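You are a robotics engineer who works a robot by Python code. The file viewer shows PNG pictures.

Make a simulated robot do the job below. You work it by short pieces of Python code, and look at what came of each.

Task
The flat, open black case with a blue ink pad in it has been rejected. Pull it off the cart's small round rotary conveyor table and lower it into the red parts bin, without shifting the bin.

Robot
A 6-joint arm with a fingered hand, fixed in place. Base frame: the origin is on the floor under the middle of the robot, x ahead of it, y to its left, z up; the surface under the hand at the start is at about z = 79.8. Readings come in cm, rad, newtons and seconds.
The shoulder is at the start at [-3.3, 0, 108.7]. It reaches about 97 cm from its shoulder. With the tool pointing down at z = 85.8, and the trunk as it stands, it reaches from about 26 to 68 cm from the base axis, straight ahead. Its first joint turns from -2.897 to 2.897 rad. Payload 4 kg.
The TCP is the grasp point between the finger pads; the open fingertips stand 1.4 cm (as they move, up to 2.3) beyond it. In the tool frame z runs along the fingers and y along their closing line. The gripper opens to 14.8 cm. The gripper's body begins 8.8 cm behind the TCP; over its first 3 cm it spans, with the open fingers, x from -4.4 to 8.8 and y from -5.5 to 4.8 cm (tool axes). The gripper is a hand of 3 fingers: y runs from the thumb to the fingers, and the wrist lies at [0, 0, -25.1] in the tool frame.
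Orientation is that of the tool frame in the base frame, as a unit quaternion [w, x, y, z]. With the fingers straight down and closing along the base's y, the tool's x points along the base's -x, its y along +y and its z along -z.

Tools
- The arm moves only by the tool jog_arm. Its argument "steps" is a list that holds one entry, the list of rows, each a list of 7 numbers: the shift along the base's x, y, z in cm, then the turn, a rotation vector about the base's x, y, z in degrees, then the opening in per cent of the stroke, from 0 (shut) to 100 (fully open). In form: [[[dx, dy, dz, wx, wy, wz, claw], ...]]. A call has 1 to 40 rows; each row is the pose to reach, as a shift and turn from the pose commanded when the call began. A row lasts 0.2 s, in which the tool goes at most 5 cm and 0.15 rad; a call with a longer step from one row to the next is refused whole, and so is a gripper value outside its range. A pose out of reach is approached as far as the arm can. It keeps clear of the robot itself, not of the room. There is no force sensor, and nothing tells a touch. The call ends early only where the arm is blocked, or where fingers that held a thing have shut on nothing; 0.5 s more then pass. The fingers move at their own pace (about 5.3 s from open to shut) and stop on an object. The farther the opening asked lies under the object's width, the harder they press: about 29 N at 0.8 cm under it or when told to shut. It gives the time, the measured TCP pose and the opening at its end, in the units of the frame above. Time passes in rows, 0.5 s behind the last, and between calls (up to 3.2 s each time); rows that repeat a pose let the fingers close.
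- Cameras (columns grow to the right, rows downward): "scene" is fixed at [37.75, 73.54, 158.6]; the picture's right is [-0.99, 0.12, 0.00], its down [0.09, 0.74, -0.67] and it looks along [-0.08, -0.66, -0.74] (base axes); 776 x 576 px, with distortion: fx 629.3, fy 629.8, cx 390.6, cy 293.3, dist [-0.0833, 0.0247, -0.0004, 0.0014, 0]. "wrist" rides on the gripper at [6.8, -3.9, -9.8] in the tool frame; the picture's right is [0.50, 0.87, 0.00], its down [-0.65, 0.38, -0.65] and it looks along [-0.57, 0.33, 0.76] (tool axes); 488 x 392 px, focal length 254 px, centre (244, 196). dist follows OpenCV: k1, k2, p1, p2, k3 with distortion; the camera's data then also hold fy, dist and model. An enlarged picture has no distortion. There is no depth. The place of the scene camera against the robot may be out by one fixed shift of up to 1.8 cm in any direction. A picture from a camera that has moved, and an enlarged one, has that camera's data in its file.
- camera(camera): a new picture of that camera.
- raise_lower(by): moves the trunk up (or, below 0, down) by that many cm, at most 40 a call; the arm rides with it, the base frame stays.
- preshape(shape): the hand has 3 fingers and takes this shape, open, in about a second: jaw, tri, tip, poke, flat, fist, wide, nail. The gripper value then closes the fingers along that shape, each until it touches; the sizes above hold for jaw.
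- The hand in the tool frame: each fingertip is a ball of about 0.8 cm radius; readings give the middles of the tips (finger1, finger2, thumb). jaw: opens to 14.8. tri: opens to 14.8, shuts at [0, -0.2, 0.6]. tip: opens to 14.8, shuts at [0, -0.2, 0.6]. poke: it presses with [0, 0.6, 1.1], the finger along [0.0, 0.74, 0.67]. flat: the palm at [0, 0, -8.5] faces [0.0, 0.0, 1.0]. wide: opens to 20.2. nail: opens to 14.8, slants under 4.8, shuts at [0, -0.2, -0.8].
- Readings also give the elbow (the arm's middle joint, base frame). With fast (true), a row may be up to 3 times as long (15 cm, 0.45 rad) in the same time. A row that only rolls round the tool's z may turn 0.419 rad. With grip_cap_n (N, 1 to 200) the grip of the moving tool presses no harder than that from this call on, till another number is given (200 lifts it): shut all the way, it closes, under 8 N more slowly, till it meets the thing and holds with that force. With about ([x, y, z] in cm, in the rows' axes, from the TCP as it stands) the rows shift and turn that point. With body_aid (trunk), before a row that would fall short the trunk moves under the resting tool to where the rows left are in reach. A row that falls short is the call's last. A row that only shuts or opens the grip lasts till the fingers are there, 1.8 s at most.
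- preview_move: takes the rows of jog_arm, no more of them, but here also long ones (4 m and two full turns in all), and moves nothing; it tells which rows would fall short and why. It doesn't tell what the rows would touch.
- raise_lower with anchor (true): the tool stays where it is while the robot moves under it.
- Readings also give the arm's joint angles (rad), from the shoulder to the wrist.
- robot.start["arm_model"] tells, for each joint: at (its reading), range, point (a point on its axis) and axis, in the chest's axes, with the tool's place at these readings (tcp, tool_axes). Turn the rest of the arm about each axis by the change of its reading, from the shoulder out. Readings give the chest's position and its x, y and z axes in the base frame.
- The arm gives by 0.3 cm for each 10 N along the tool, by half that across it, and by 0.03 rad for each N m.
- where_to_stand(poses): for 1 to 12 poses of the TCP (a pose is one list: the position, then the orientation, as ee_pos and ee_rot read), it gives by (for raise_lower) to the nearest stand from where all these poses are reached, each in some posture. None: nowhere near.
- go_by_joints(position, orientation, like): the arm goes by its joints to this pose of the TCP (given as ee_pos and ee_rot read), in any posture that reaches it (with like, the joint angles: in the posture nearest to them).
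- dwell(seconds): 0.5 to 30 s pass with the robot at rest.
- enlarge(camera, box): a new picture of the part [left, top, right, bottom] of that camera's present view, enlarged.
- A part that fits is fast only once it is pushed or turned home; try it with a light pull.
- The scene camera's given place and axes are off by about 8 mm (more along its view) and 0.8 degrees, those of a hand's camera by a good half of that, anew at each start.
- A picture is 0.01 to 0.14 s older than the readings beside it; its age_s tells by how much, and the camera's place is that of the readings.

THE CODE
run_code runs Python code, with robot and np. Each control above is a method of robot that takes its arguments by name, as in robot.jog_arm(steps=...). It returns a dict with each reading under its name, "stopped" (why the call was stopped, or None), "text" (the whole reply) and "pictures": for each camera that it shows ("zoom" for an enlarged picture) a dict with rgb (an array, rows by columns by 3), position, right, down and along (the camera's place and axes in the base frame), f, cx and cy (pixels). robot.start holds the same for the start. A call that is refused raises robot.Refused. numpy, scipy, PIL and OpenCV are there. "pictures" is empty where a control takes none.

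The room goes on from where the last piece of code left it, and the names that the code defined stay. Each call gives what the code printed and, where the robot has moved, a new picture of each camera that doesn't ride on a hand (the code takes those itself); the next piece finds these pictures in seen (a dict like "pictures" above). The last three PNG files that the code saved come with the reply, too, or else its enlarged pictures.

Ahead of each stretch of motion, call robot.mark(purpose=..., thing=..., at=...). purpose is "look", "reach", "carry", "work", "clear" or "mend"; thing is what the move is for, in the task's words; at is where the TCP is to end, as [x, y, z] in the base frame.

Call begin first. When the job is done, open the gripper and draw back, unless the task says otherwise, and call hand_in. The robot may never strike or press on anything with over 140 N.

Request:
begin()

```text
The code runs in /workdir/runs/start0.
time_s: 0.0
ee_pos: [23.5, 39.39, 115.78]
ee_rot: [-0.001, -0.001, 1.0, -0.001]
width: 14.79
shape: jaw
fingertips: [[7.03, 4.06, 0.6], [-7.05, 4.12, 0.58], [0.02, -8.21, 0.55]]
joint angles: [-1.075, 0.166, 0.0, 1.522, -0.145, 1.379, -0.475]
elbow: [7.21, 8.69, 143.9]
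trunk travel left (down, up): [-23.9, 7.8]
chest position: [-6.24, -0.02, 109.04]
chest axes: [[0.987, 0.0002, -0.161], [-0.0002, 1.0, 0.0], [0.161, 0.0, 0.987]]
at 0 s; pictures: scene
```

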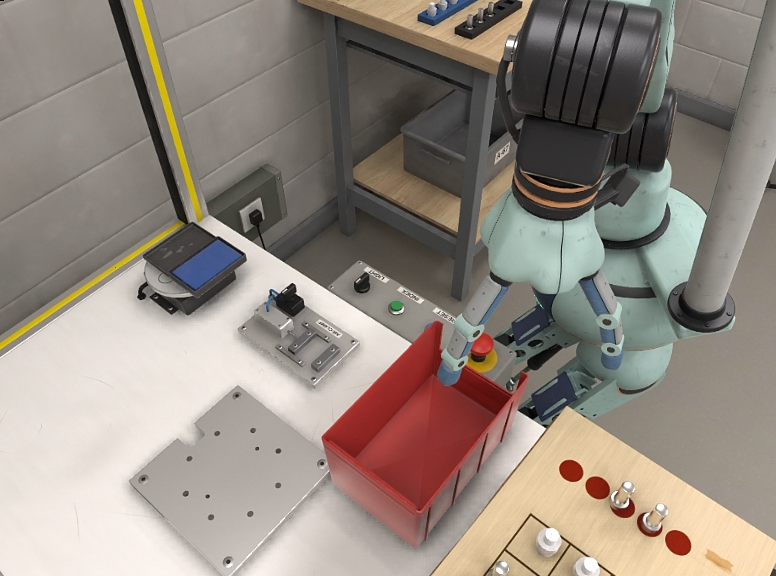

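```python
import numpy as np, json
from PIL import Image
s=robot.start
print({k:v for k,v in s.items() if k not in('pictures','text')})
p=s['pictures']['scene']
print({k:v for k,v in p.items() if k!='rgb'})
z=robot.enlarge(camera='scene',box=[125,205,265,325])
print(z['text'])
Z=z['pictures']['zoom']; print({k:v for k,v in Z.items() if k!='rgb'},Z['rgb'].shape)
Image.fromarray(Z['rgb']).save('z1.png')
w=robot.camera(camera='wrist'); W0=w['pictures']['wrist']
print({k:v for k,v in W0.items() if k!='rgb'})
Image.fromarray(W0['rgb']).resize((976,784),Image.LANCZOS).save('w0.png')
```

```text
{'stopped': None, 'time_s': 0.0, 'ee_pos': [23.5, 39.39, 115.78], 'ee_rot': [-0.001, -0.001, 1.0, -0.001], 'width': 14.79, 'shape': 'jaw', 'fingertips': [[7.03, 4.06, 0.6], [-7.05, 4.12, 0.58], [0.02, -8.21, 0.55]], 'joint angles': [-1.075, 0.166, 0.0, 1.522, -0.145, 1.379, -0.475], 'elbow': [7.21, 8.69, 143.9], 'trunk travel left (down, up)': [-23.9, 7.8], 'chest position': [-6.24, -0.02, 109.04], 'chest axes': [[0.987, 0.0002, -0.161], [-0.0002, 1.0, 0.0], [0.161, 0.0, 0.987]], 'arm_model': {'at': [-1.07442, 0.16598, 0.0, 1.52123, -0.14521, 1.37811, -0.47421], 'range': [[-2.86234, 2.86234], [-1.46608, 2.05949], [0.0, 0.0], [0.03491, 2.56563], [-2.86234, 2.86234], [-2.00713, 2.00713], [-3.00197, 3.00197]], 'point': [[3.0, 0.0, -16.75], [3.0, 0.0, 0.0], [3.88, 1.63, 11.08], [7.73, 8.73, 36.3], [13.17, 18.78, 38.79], [24.29, 39.31, 36.06], [25.42, 39.31, 29.15]], 'axis': [[0.0, 0.0, -1.0], [-0.8793, 0.4763, 0.0], [0.0, 0.0, 0.0], [-0.8793, 0.4763, 0.0], [0.473, 0.8734, -0.1161], [-0.878, 0.4565, -0.1438], [0.1618, 0.0004, -0.9868]], 'slides': [False, False, False, False, False, False, False], 'tcp': [28.34, 39.32, 11.32], 'tool_axes': [[-0.9868, -0.0002, -0.1618], [-0.0002, 1.0, 0.0004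], [0.1618, 0.0004, -0.9868]]}}
{'position': array([ 37.75,  73.54, 158.6 ]), 'right': array([-0.9933,  0.1156,  0.    ]), 'down': array([ 0.086 ,  0.7394, -0.6678]), 'along': array([-0.0772, -0.6633, -0.7444]), 'f': 629.3, 'cx': 390.6, 'cy': 293.3, 'fy': 629.8, 'dist': array([-0.0833,  0.0247, -0.0004,  0.0014,  0.    ]), 'model': 'radial', 'age_s': 0.051}
4.73 times; it has an f, cx and cy of its own
{'position': array([ 37.75,  73.54, 158.6 ]), 'right': array([-0.9933,  0.1156,  0.    ]), 'down': array([ 0.086 ,  0.7394, -0.6678]), 'along': array([-0.0772, -0.6633, -0.7444]), 'f': 2978.2, 'cx': 1326.3, 'cy': 424.6, 'age_s': 0.051} (577, 776, 3)
{'position': array([ 16.74,  35.39, 125.43]), 'right': array([-5.015e-01,  8.651e-01, -6.000e-04]), 'down': array([0.6538, 0.3795, 0.6546]), 'along': array([ 0.5665,  0.3279, -0.756 ]), 'f': 254.5, 'cx': 244.0, 'cy': 196.0, 'age_s': 0.03}
at 0 s; pictures: z1.png, w0.png
```

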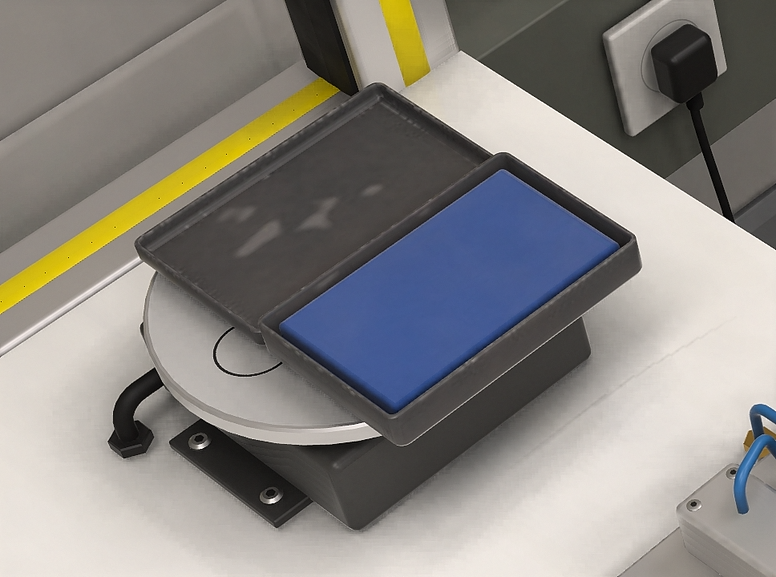

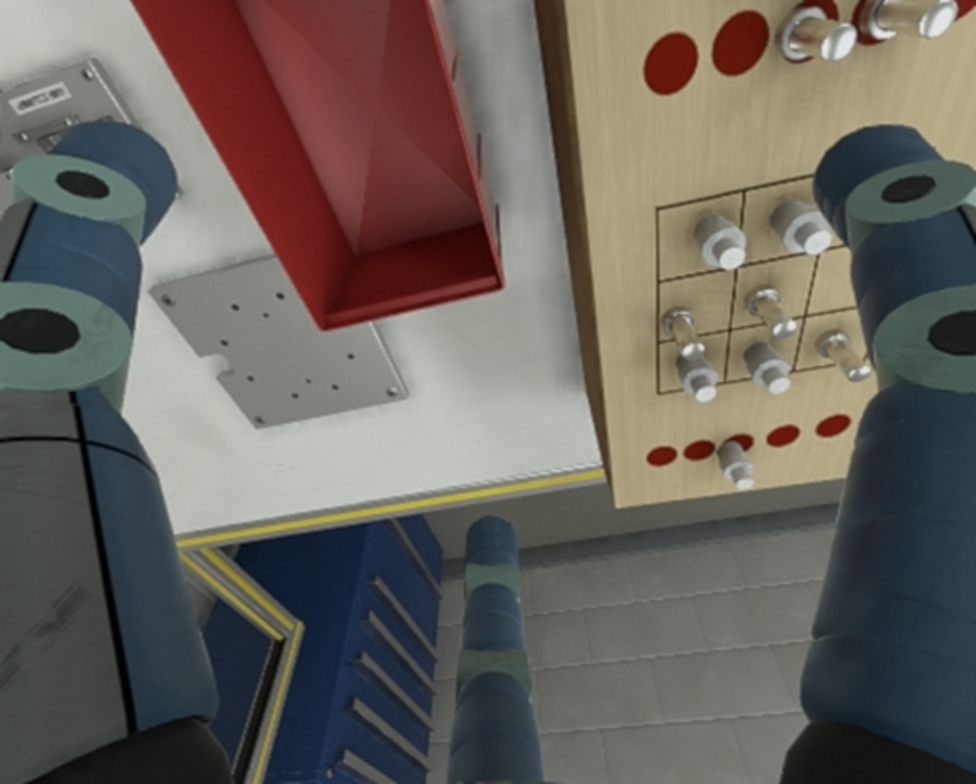

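```python
import cv2
from scipy.spatial.transform import Rotation as R
S0=robot.start['pictures']['scene']
def ray(P,u,v):
    if 'dist' in P:
        K=np.array([[P['f'],0,P['cx']],[0,P.get('fy',P['f']),P['cy']],[0,0,1]])
        x,y=cv2.undistortPoints(np.array([[[u,v]]],float),K,np.array(P['dist']))[0,0]
    else: x,y=(u-P['cx'])/P['f'],(v-P['cy'])/P['f']
    d=P['along']+x*P['right']+y*P['down']
    return np.array(P['position'],float),d/np.linalg.norm(d)
def onz(P,u,v,z):
    o,d=ray(P,u,v); return o+d*(z-o[2])/d[2]
def tri(*obs):
    A=np.zeros((3,3));b=np.zeros(3);rs=[ray(*o) for o in obs]
    for o,d in rs:
        M=np.eye(3)-np.outer(d,d);A+=M;b+=M@o
    p=np.linalg.solve(A,b)
    return p,[float(np.linalg.norm(np.cross(p-o,d))) for o,d in rs]
def proj(P,p):
    q=np.array(p,float)-P['position'];x,y,zz=q@P['right'],q@P['down'],q@P['along'];x/=zz;y/=zz
    if 'dist' in P:
        k1,k2,p1,p2,k3=P['dist'];r2=x*x+y*y;k=1+k1*r2+k2*r2**2+k3*r2**3
        x,y=x*k+2*p1*x*y+p2*(r2+2*x*x),y*k+p1*(r2+2*y*y)+2*p2*x*y
    return np.array([P['cx']+P['f']*x,P['cy']+P.get('fy',P['f'])*y])
np.set_printoptions(precision=2,suppress=True)
Z1=Z
Z2=robot.enlarge(camera='scene',box=[290,300,570,560])['pictures']['zoom']
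Z3=robot.enlarge(camera='scene',box=[110,360,350,576])['pictures']['zoom']
Z4=robot.enlarge(camera='wrist',box=[60,70,290,240])['pictures']['zoom']
for n,z in (('z2',Z2),('z3',Z3),('z4',Z4)): Image.fromarray(z['rgb']).save(n+'.png'); print(z['rgb'].shape)
```

```text
(577, 776, 3)
(577, 776, 3)
(392, 488, 3)
at 0 s; pictures: z2.png, z3.png, z4.png
```

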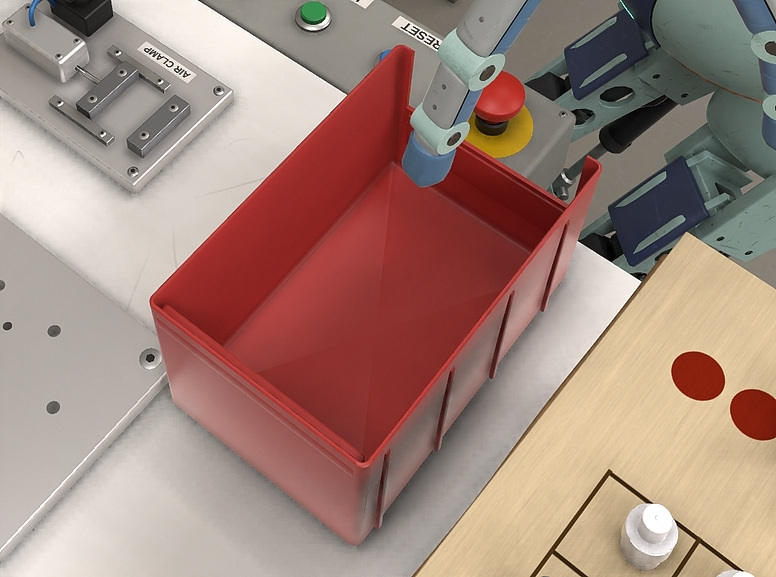

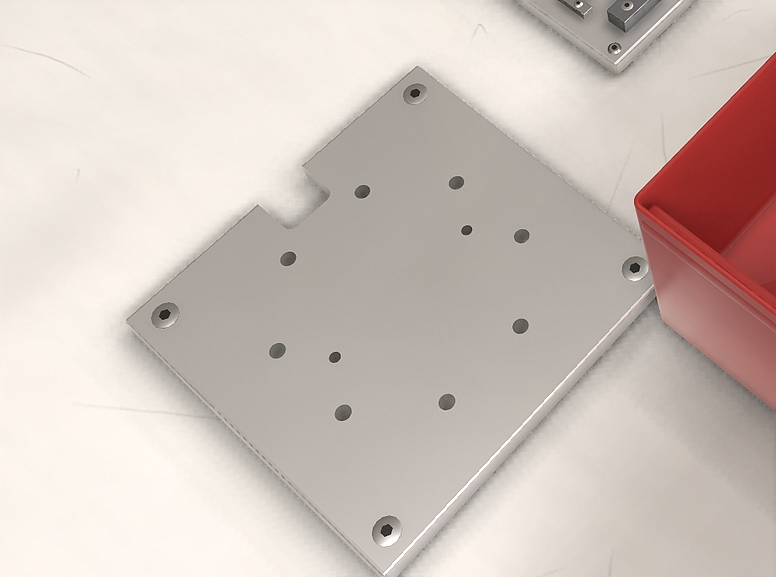

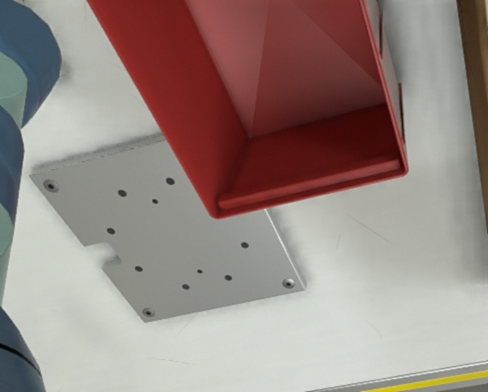

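```python
prs=[((414,93),(51,186)),((164,315),(149,313)),((386,530),(289,283)),((456,183),(122,193)),((521,236),(170,181)),((362,191),(110,231)),((288,259),(138,269)),((277,351),(185,287)),((343,412),(228,278)),((446,402),(245,245))]
for a,b in prs: print(tri((Z3,*a),(Z4,*b)))
print('rim',tri((Z2,152,300),(Z4,215,218)),tri((Z2,366,467),(Z4,408,173)))
print('floor',tri((Z2,222,347),(Z4,250,138)))
print('wood',tri((S0,571,470),(W0,335.5,32)),tri((S0,531,514),(W0,328.5,104)))
print('clamp',tri((Z2,219,91),(W0,44,36)))
```

```text
(array([54.37, 21.71, 81.92]), [0.5162954661883675, 0.5162954661883569])
(array([66.34, 33.49, 81.81]), [0.5224589548362463, 0.5224589548362361])
(array([54.73, 45.34, 81.41]), [0.5210636162720671, 0.5210636162720701])
(array([51.97, 27.51, 81.7 ]), [0.5832666965605755, 0.5832666965605827])
(array([48.54, 31.01, 81.57]), [0.5850292918288913, 0.5850292918288922])
(array([56.92, 27.46, 81.79]), [0.582767278830237, 0.5827672788302413])
(array([60.49, 30.98, 81.74]), [0.597060446773589, 0.5970604467735985])
(array([60.6 , 35.92, 81.63]), [0.6094216074689175, 0.6094216074689103])
(array([57.1 , 39.47, 81.6 ]), [0.5814590915005455, 0.5814590915005594])
(array([52.18, 39.51, 81.44]), [0.5661007837649317, 0.5661007837649403])
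rim (array([41.79, 35.84, 92.65]), [0.5749739234962915, 0.574973923496297]) (array([31.81, 46.16, 92.16]), [0.6139782514545545, 0.6139782514545548])
floor (array([38.28, 35.78, 86.18]), [0.5109431154955117, 0.5109431154955055])
wood (array([15.44, 45.37, 96.23]), [0.46793921890875206, 0.46793921890875456]) (array([21.06, 49.61, 96.43]), [0.5239963410101307, 0.5239963410101292])
clamp (array([36.86, 13.93, 81.97]), [0.5193146904262909, 0.5193146904263006])
at 0 s; pictures: none, as the robot has not moved
```

```python
def vert(P,b,t,z0):
    p=onz(P,*b,z0); zs=np.arange(z0,z0+25,.02); e=[np.linalg.norm(proj(P,[p[0],p[1],z])-t) for z in zs]; i=np.argmin(e); return p,zs[i],e[i]
print('box',vert(Z1,(356,531),(336,467),80),vert(Z1,(591,358),(583,316),80))
print('bin',vert(Z2,(357,546),(366,467),80),vert(Z2,(174,402),(152,300),80))
for z in (86,87,88):
    pts={'lidL':(136,243),'lidT':(378,82),'hingeT':(503,151),'padR':(637,236),'padB':(396,421),'hingeB':(260,320)}
    Q={k:onz(Z1,*v,z) for k,v in pts.items()}
    print(z,Q)
    print([round(np.linalg.norm(Q[a]-Q[b]),2) for a,b in (('lidL','lidT'),('hingeT','padR'),('padR','padB'),('padB','hingeB'),('hingeB','hingeT'),('lidL','hingeB'))])
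for k,v in {'backL':(152,300),'backR':(366,467),'frontL':(398,45),'frontR':(592,156)}.items(): print(k,onz(Z2,*v,92.2))
for k,v in {'flL':(394,163),'flR':(532,255)}.items(): print(k,onz(Z2,*v,80.3))
print('wood',onz(S0,568,406,96),onz(S0,432,575,96))
print('cart',onz(S0,210,214,80),onz(S0,547,428,80),onz(S0,0,356,80))
print('post',onz(S0,196,221,82),onz(S0,184,223,82))
Z5=robot.enlarge(camera='scene',box=[140,215,255,300])['pictures']['zoom']
Image.fromarray(Z5['rgb']).resize((1552,1154),Image.LANCZOS).save('z5.png')
Z6=robot.enlarge(camera='scene',box=[0,0,400,400])['pictures']['zoom']
Image.fromarray(Z6['rgb']).save('z6.png')
```

```text
box (array([63.28,  4.53, 80.  ]), np.float64(83.27999999999935), np.float64(3.8811963344229325)) (array([55.65, -2.79, 80.  ]), np.float64(82.13999999999957), np.float64(3.1337636974811813))
bin (array([31.35, 46.09, 80.  ]), np.float64(91.01999999999781), np.float64(2.273517698122724)) (array([41.14, 36.32, 80.  ]), np.float64(92.5599999999975), np.float64(6.040914443781522))
86 {'lidL': array([70.2 , -4.31, 86.  ]), 'lidT': array([ 62.67, -11.85,  86.  ]), 'hingeT': array([57.89, -7.58, 86.  ]), 'padR': array([52.98, -2.66, 86.  ]), 'padB': array([60.5 ,  5.17, 86.  ]), 'hingeB': array([65.48, -0.04, 86.  ])}
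[np.float64(10.65), np.float64(6.96), np.float64(10.85), np.float64(7.21), np.float64(10.7), np.float64(6.37)]
87 {'lidL': array([69.76, -3.24, 87.  ]), 'lidT': array([ 62.33, -10.67,  87.  ]), 'hingeT': array([57.61, -6.46, 87.  ]), 'padR': array([52.77, -1.61, 87.  ]), 'padB': array([60.18,  6.11, 87.  ]), 'hingeB': array([65.1 ,  0.98, 87.  ])}
[np.float64(10.5), np.float64(6.86), np.float64(10.7), np.float64(7.11), np.float64(10.55), np.float64(6.28)]
88 {'lidL': array([69.31, -2.17, 88.  ]), 'lidT': array([61.99, -9.5 , 88.  ]), 'hingeT': array([57.34, -5.34, 88.  ]), 'padR': array([52.56, -0.56, 88.  ]), 'padB': array([59.87,  7.05, 88.  ]), 'hingeB': array([64.72,  1.99, 88.  ])}
[np.float64(10.36), np.float64(6.76), np.float64(10.55), np.float64(7.01), np.float64(10.41), np.float64(6.19)]
backL [41.48 36.14 92.2 ]
backR [31.35 46.59 92.2 ]
frontL [25.38 20.08 92.2 ]
frontR [15.45 29.71 92.2 ]
flL [25.14 20.84 80.3 ]
flR [17.36 29.03 80.3 ]
wood [12.86 37.57 96.  ] [31.53 54.48 96.  ]
cart [ 61.54 -20.68  80.  ] [10.55 31.53 80.  ] [92.81  9.62 80.  ]
post [ 63.38 -16.62  82.  ] [ 65.56 -16.34  82.  ]
at 0 s; pictures: z5.png, z6.png
```

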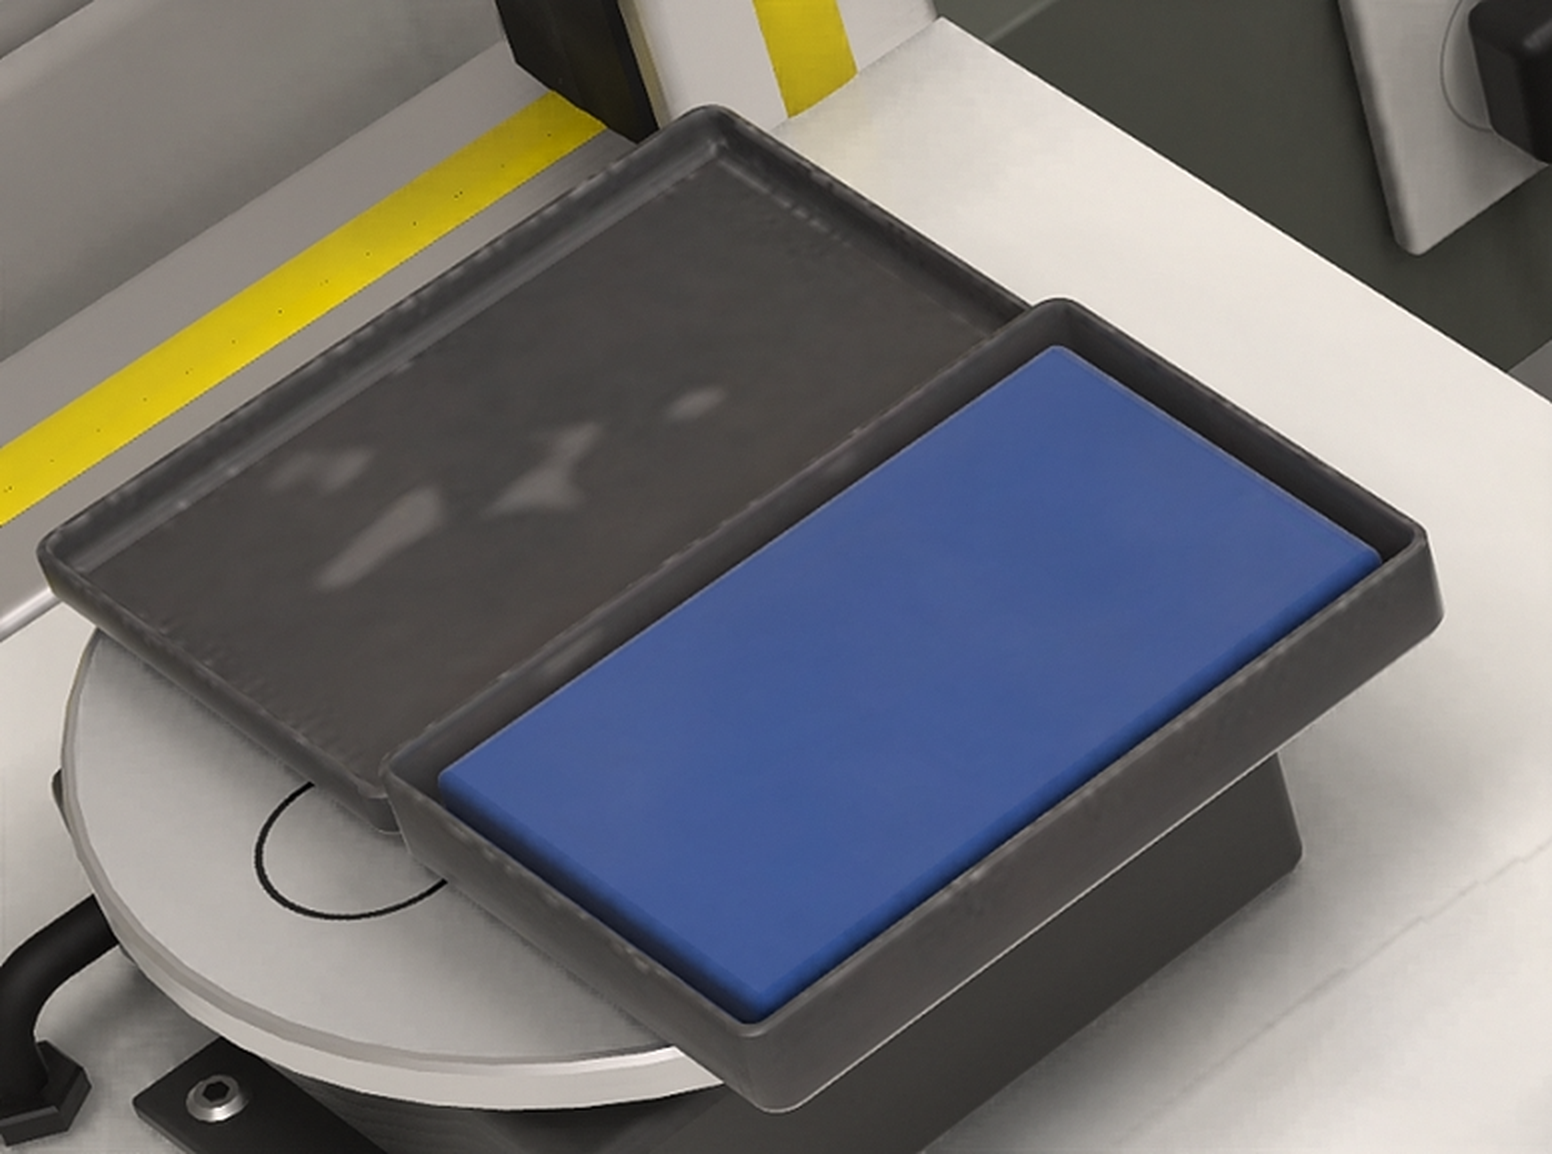

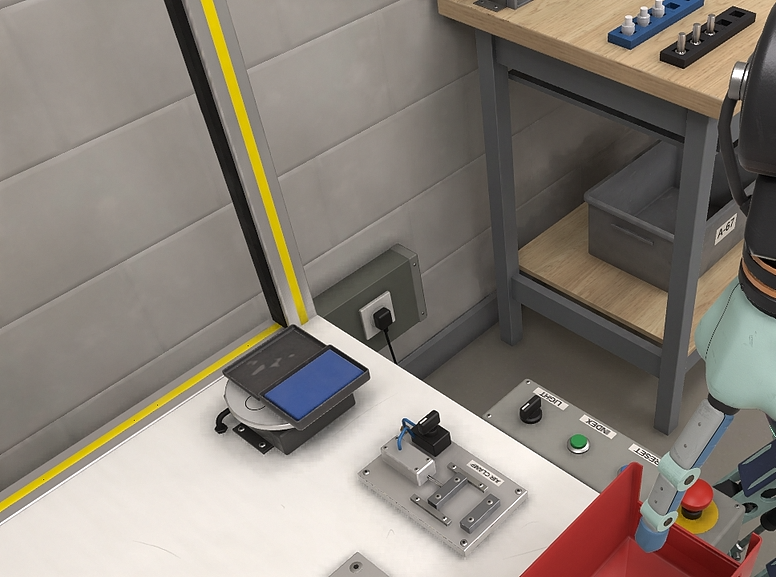

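```python
Z7=robot.enlarge(camera='scene',box=[420,150,680,400])['pictures']['zoom']
Image.fromarray(Z7['rgb']).resize((1552,1154),Image.LANCZOS).save('z7.png')
Z8=robot.enlarge(camera='scene',box=[560,280,660,380])['pictures']['zoom']
Image.fromarray(Z8['rgb']).save('z8.png')
Z9=robot.enlarge(camera='scene',box=[410,295,540,395])['pictures']['zoom']
Image.fromarray(Z9['rgb']).save('z9.png')
def Rq(q): return R.from_quat([q[1],q[2],q[3],q[0]])
R0=Rq(s['ee_rot']);p0=np.array(s['ee_pos'])
for t in s['fingertips']+[[6.8,-3.9,-9.8],[0,0,-8.5]]:
    w_=p0+R0.apply(t); print(w_,proj(Z7,w_)*2,proj(Z8,w_),proj(Z9,w_),Z8['f']/((w_-Z8['position'])@Z8['along']),Z9['f']/((w_-Z8['position'])@Z8['along']))
```

```text
[ 16.46  43.43 115.19] [975.26 920.85] [298.92 401.71] [1084.17  318.34] 66.3529709748752 66.97229503885934
[ 30.54  43.52 115.18] [240.26 995.69] [-623.1  495.6] [153.54 413.11] 67.78492617215404 68.41761579157891
[ 23.5   31.18 115.25] [470.62 494.72] [-334.12 -132.85] [ 445.21 -221.2 ] 58.21284535578247 58.75619127431677
[ 16.73  35.5  125.6 ] [955.24 223.29] [ 273.8  -473.34] [1058.81 -564.87] 69.58932614537818 70.23885763801613
[ 23.52  39.41 124.28] [630.68 456.54] [-133.34 -180.74] [ 647.87 -269.54] 72.6032793708531 73.28094244121597
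at 0 s; pictures: z7.png, z8.png, z9.png
```

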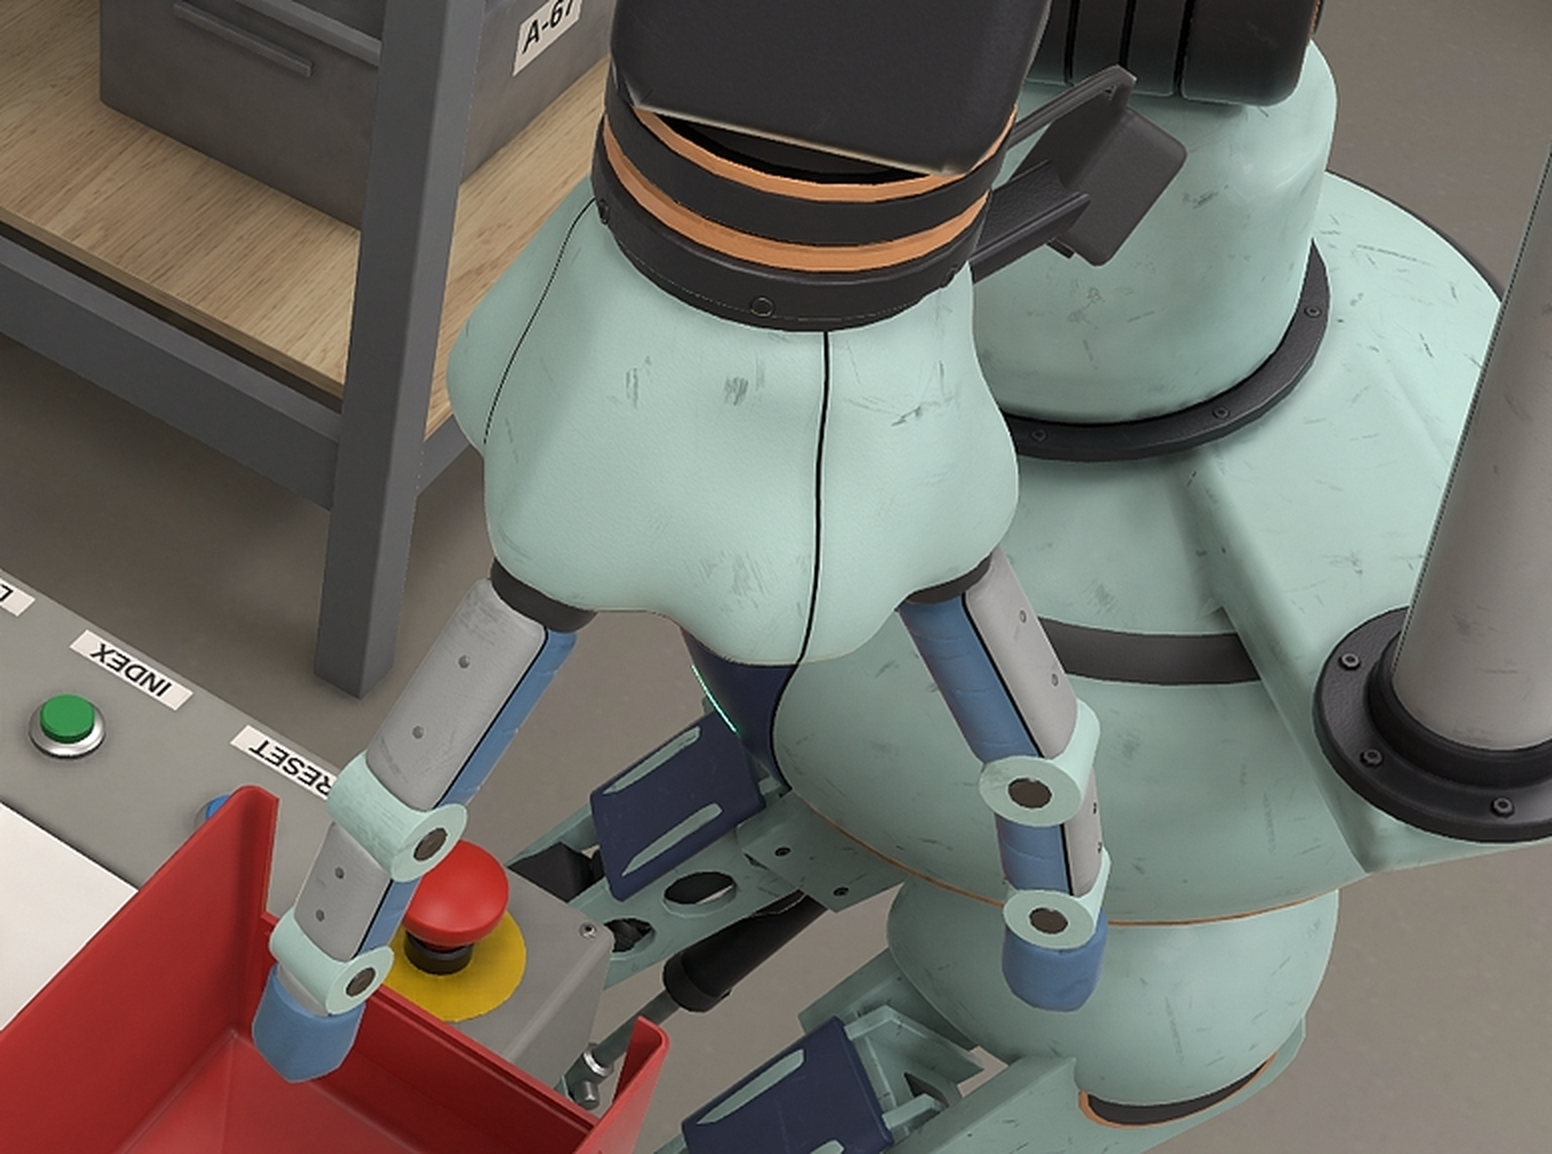

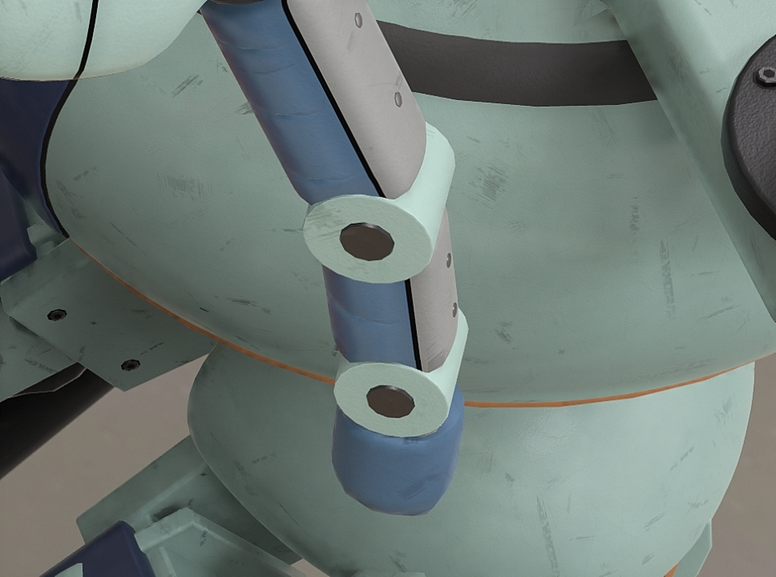

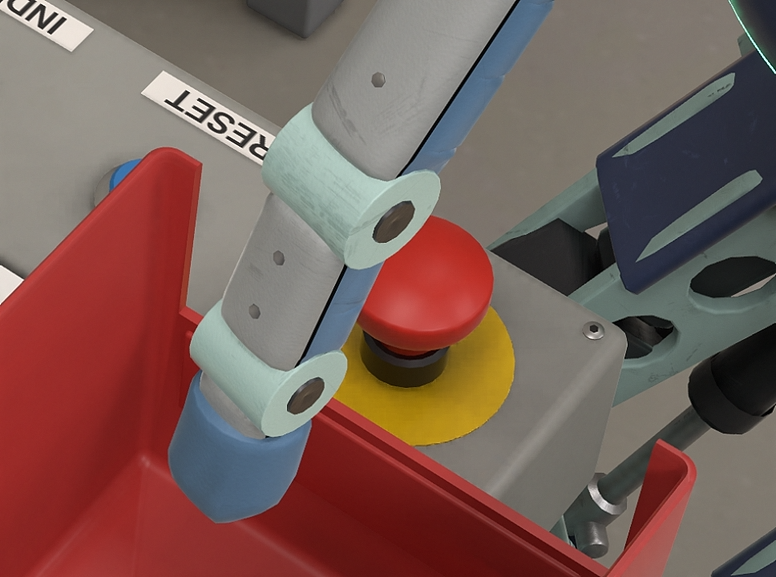

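```python
from scipy.optimize import least_squares
def sh(P,d): Q=dict(P);Q['position']=P['position']+d;return Q
def res(d):
    r=[]
    r+=list((proj(sh(Z8,d),p0+R0.apply(s['fingertips'][0]))-[393,462])/66)
    r+=list((proj(sh(Z9,d),p0+R0.apply(s['fingertips'][1]))-[232,468])/66)
    r+=list(d*0.05)
    return r
d0=least_squares(res,np.zeros(3)).x;print(d0,res(d0))
for a,b in prs[:3]: print(tri((sh(Z3,d0),*a),(Z4,*b)))
print('rim',tri((sh(Z2,d0),152,300),(Z4,215,218)),tri((sh(Z2,d0),366,467),(Z4,408,173)))
Z1c,Z5c=sh(Z1,d0),sh(Z5,d0)
b1,b2=onz(Z1c,356,531,79.8),onz(Z1c,591,358,79.8);print(b1,b2,'box centre',(b1+b2)/2+np.linalg.norm(b1-b2)/2*np.array([.707,-.707,0]))
dp=np.array([(95,632),(70,690),(62,750),(80,840),(130,920),(230,995),(350,1043),(500,1066),(620,1058),(665,1047)])/2
for z in (83.5,84.5,85.5,86.5):
    q=np.array([onz(Z5c,*a,z)[:2] for a in dp])
    f=least_squares(lambda c:np.linalg.norm(q-c[:2],axis=1)-c[2],[63,-3,6]);print(z,f.x)
for z in (85.5,86.5):
    c=np.array([onz(Z5c,*(np.array(a)/2),z) for a in [(1060,295),(1428,530),(752,1040),(378,768)]]);print(c,c.mean(0))
state=dict(robot.start)
def rows_to(state,wps,claw0,vmax=4.0,wmax=7.0,cmd=None):
    pass
def smooth(n):
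    t=np.arange(1,n+1)/n; return t*t*(3-2*t)
tgt=np.array([59.6,-3.0,97.0]);dl=tgt-p0
n=20;ss=smooth(n)
rows=[[dl[0]*a,dl[1]*a,dl[2]*a**1.6,0,0,-45*a,100-27*a] for a in ss]
print(robot.preview_move(steps=[rows])['text'])
print(robot.where_to_stand(poses=[[59.6,-3,85.5]+list(np.roll((R.from_euler('z',-45,degrees=True)*R0).as_quat(),1)),[28,31,82]+list(np.roll((R.from_euler('z',45,degrees=True)*R0).as_quat(),1))])['text'])
```

```text
[ 0.93 -1.29 -0.21] [np.float64(-0.014094357341002362), np.float64(-0.06920176923803424), np.float64(0.011126805912296462), np.float64(0.06533589136430844), np.float64(0.04638242882013932), np.float64(-0.06473491071355672), np.float64(-0.01032145168530376)]
(array([54.98, 21.13, 81.81]), [0.0732160995555573, 0.07321609955556602])
(array([66.72, 33.04, 82.04]), [0.09357798135107312, 0.09357798135106363])
(array([55.05, 44.84, 81.79]), [0.1722395838892303, 0.1722395838892328])
rim (array([42.31, 35.37, 92.75]), [0.09820525465749518, 0.09820525465749422]) (array([32.24, 45.62, 92.58]), [0.12145534762448698, 0.12145534762448768])
[64.2   3.24 79.8 ] [56.58 -4.08 79.8 ] box centre [64.12 -4.15 79.8 ]
83.5 [64.28 -5.36  7.1 ]
84.5 [63.94 -4.32  7.01]
85.5 [63.6  -3.28  6.91]
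86.5 [63.26 -2.25  6.82]
[[58.87 -9.2  85.5 ]
 [53.98 -4.27 85.5 ]
 [61.63  3.53 85.5 ]
 [66.59 -1.56 85.5 ]] [60.27 -2.87 85.5 ]
[[58.59 -8.08 86.5 ]
 [53.77 -3.22 86.5 ]
 [61.31  4.48 86.5 ]
 [66.21 -0.54 86.5 ]] [59.97 -1.84 86.5 ]
every row is in reach
fingertips at the last pose, as now bent (base frame): [[57.5, 4.8, 96.4], [67.6, -5.2, 96.4], [53.9, -8.9, 96.4]]
by: 0.0
at 0 s; pictures: scene
```

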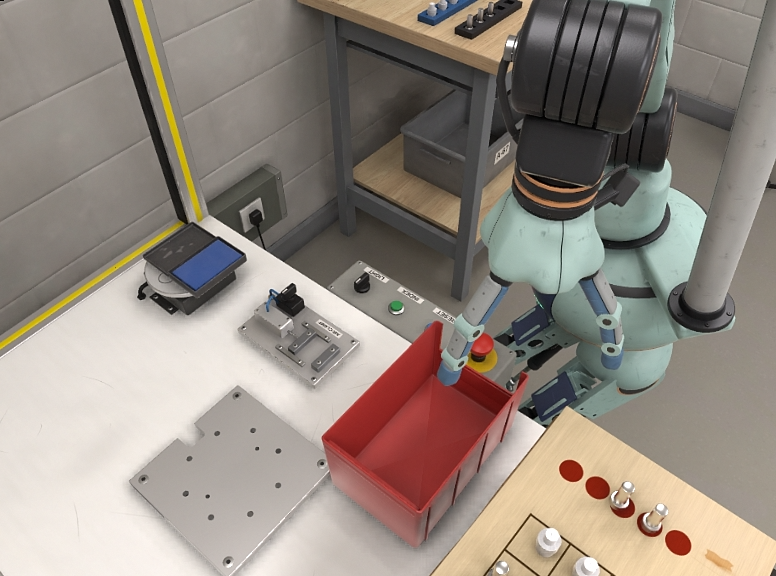

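```python
def show(P,name,k=2): 
    im=Image.fromarray(P['rgb']); im.resize((im.width*k,im.height*k),Image.LANCZOS).save(name+'.png')
B1=robot.enlarge(camera='wrist',box=[145,85,265,180])['pictures']['zoom'];show(B1,'b1',3)
B2=robot.enlarge(camera='wrist',box=[50,0,290,190])['pictures']['zoom'];show(B2,'b2',3)
B3=robot.enlarge(camera='scene',box=[310,420,460,555])['pictures']['zoom'];show(B3,'b3',2)
```

```text
at 0 s; pictures: b1.png, b2.png, b3.png
```

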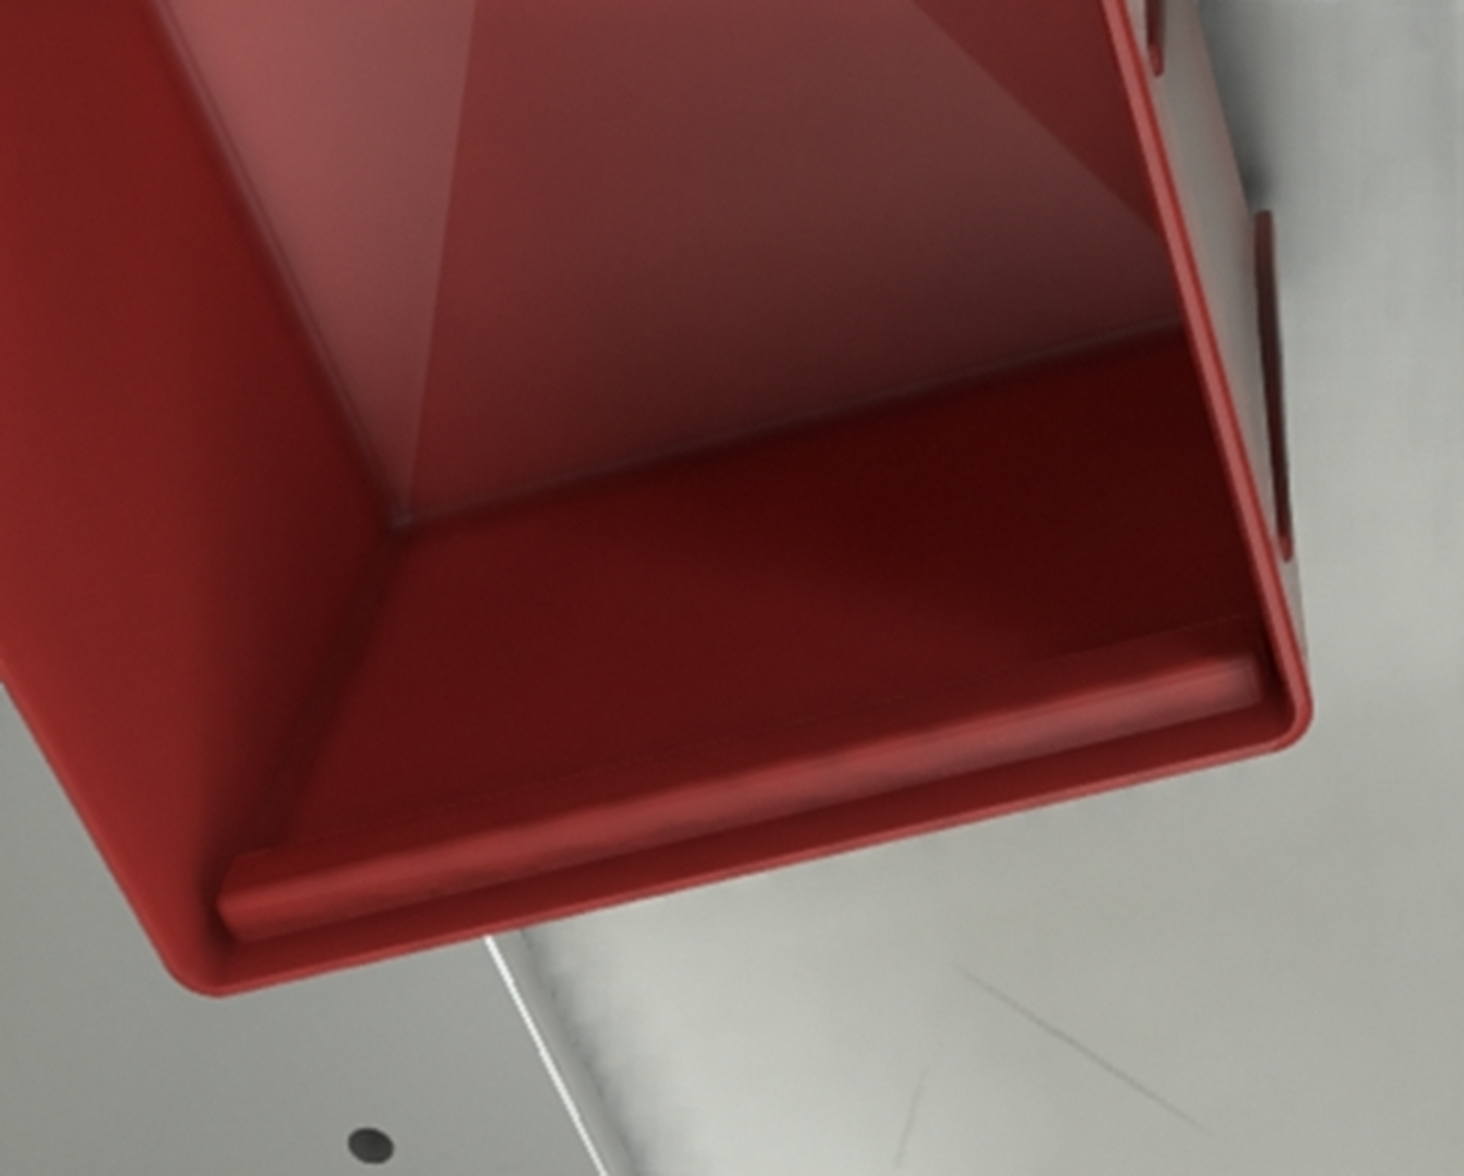

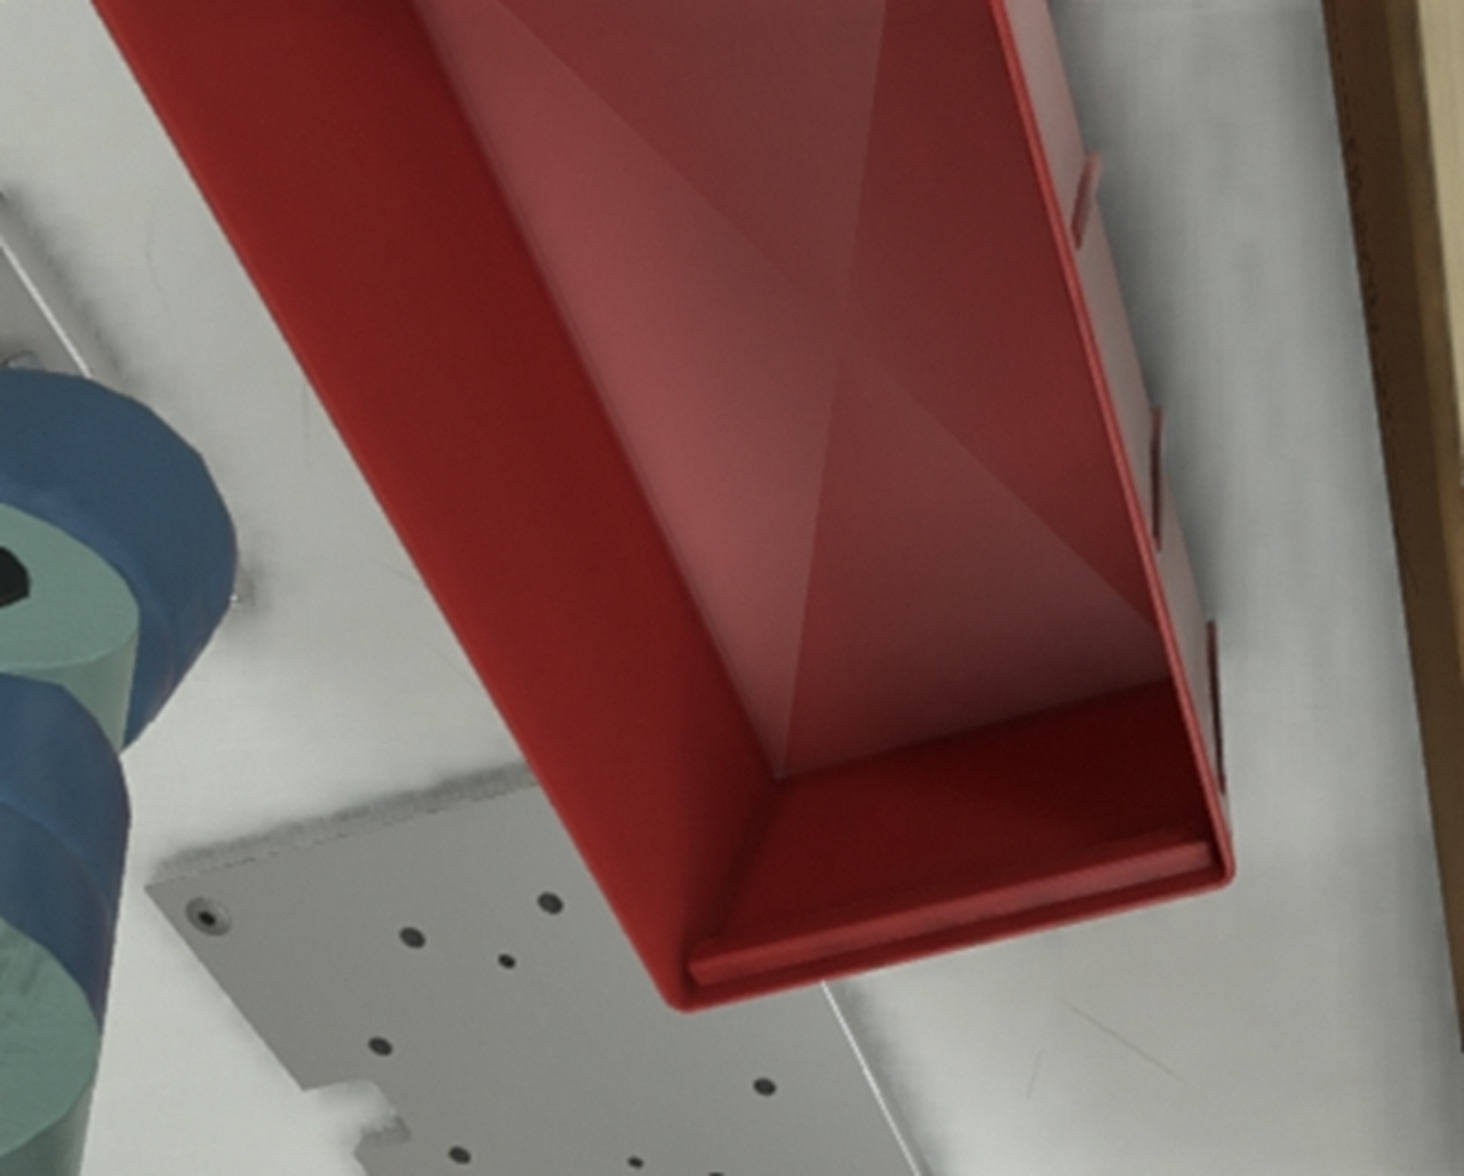

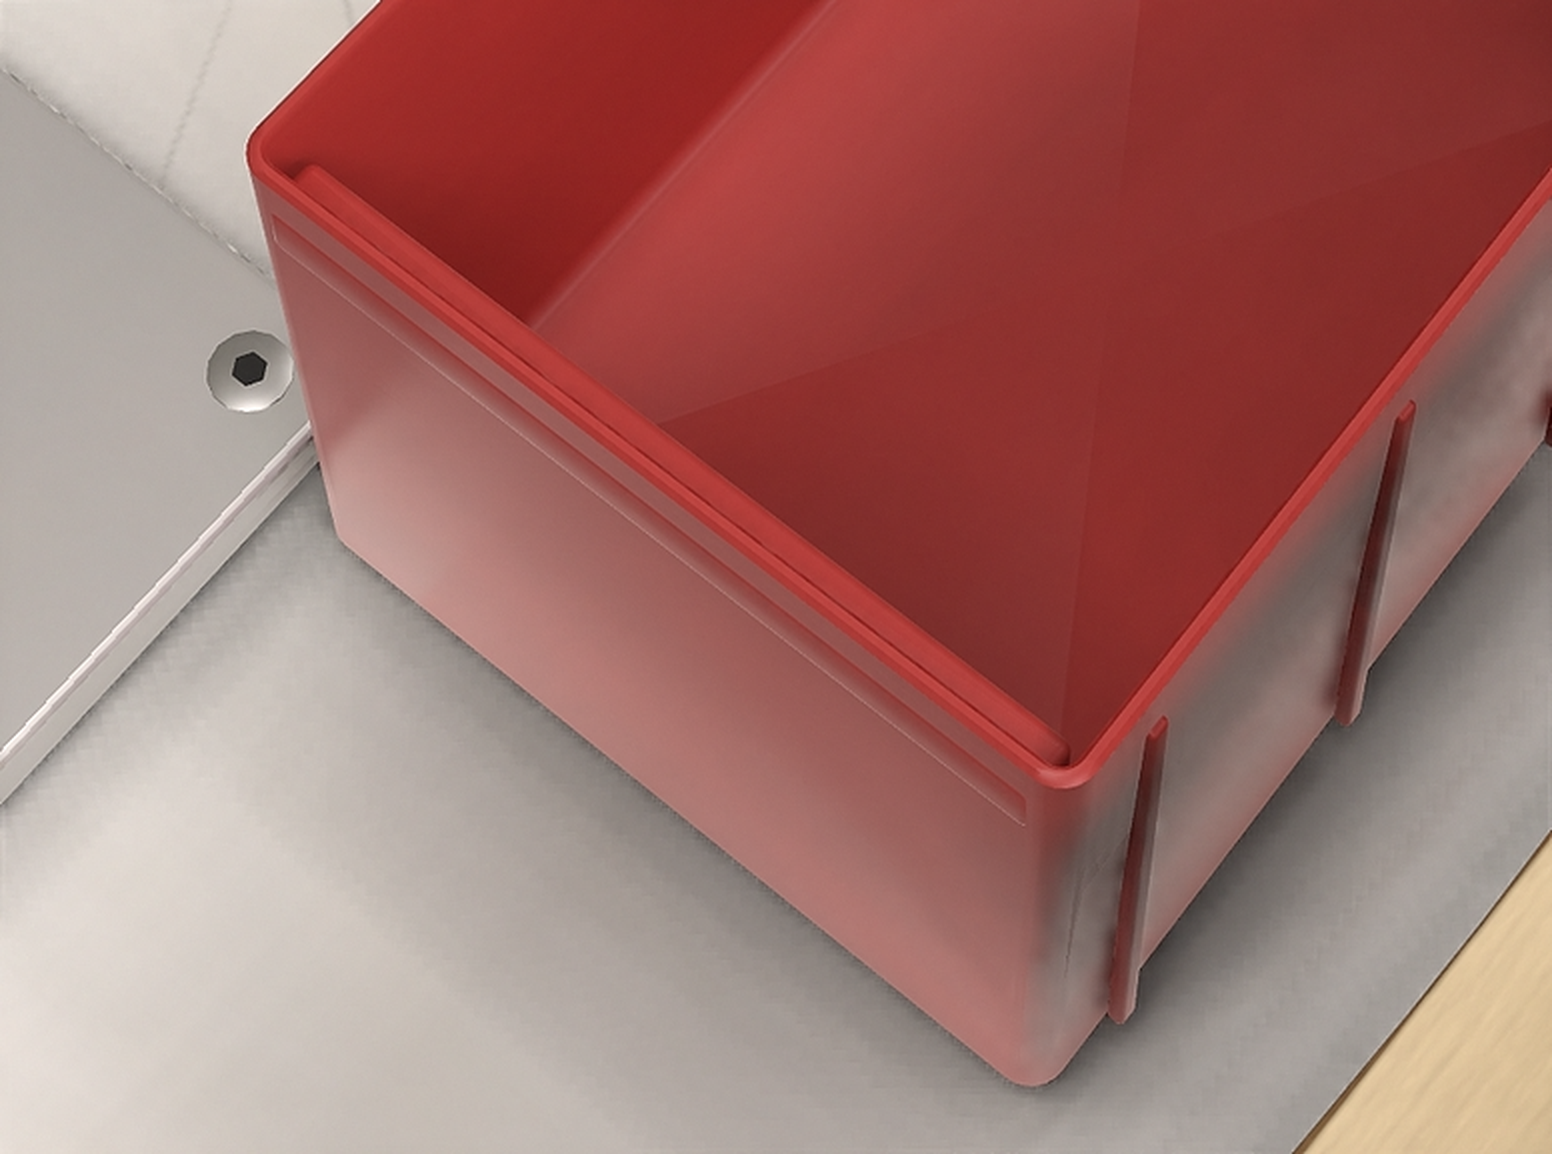

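```python
U=np.array([1,1,0])/2**.5;V=np.array([-1,1,0])/2**.5
def uv(p): p=np.array(p);return np.array([p@U,p@V,p[2]])
for nm,px,z in [('Lrim out',(92,0),92.5),('Lrim out',(660,988),92.5),('Rrim in',(993,0),92.5),('Rrim in',(1222,850),92.5),('Rrim out',(1007,0),92.5),('Lfloor',(420,0),80.2),('Lfloor',(778,778),80.2),('centre',(843,335),80.2),('Rbot out',(1046,0),80)]:
    print(nm,uv(onz(B2,px[0]/3,px[1]/3,z)))
tgt=np.array([57.0,-1.8,96.5]);dl=tgt-p0
n=20;ss=smooth(n)
rows=[[dl[0]*a,dl[1]*a,dl[2]*a**1.6,0,0,-45*a,100-30*a] for a in ss]
robot.mark(purpose='reach',thing='open black case with the blue ink pad',at=list(tgt))
r1=robot.jog_arm(steps=[rows]);print(r1['text'])
W1=robot.camera(camera='wrist')['pictures']['wrist'];show(W1,'w1',3)
```

```text
Lrim out [33.96 -5.08 92.5 ]
Lrim out [54.36 -5.11 92.5 ]
Rrim in [37.86  9.58 92.5 ]
Rrim in [54.25  9.48 92.5 ]
Rrim out [37.92  9.81 92.5 ]
Lfloor [34.82 -4.57 80.2 ]
Lfloor [54.76 -4.72 80.2 ]
centre [43.77  2.14 80.2 ]
Rbot out [38.55  9.4  80.  ]
time_s: 4.6
ee_pos: [57.08, -1.98, 96.49]
ee_rot: [-0.001, 0.382, 0.924, 0.0]
width: 10.37
shape: jaw
fingertips: [[5.15, 2.95, 0.54], [-5.24, 3.01, 0.63], [-0.05, -6.01, 0.58]]
joint angles: [0.035, 0.571, 0.0, 1.312, 0.003, 1.098, -0.822]
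elbow: [24.51, -0.77, 134.01]
joints allow a turn about the tool's z of: [3.84, -2.094]
trunk travel left (down, up): [-23.9, 7.8]
chest position: [-6.24, -0.02, 109.04]
chest axes: [[0.987, 0.0, -0.161], [0.0, 1.0, 0.0], [0.161, 0.0, 0.987]]
at 5 s; pictures: scene, w1.png
```

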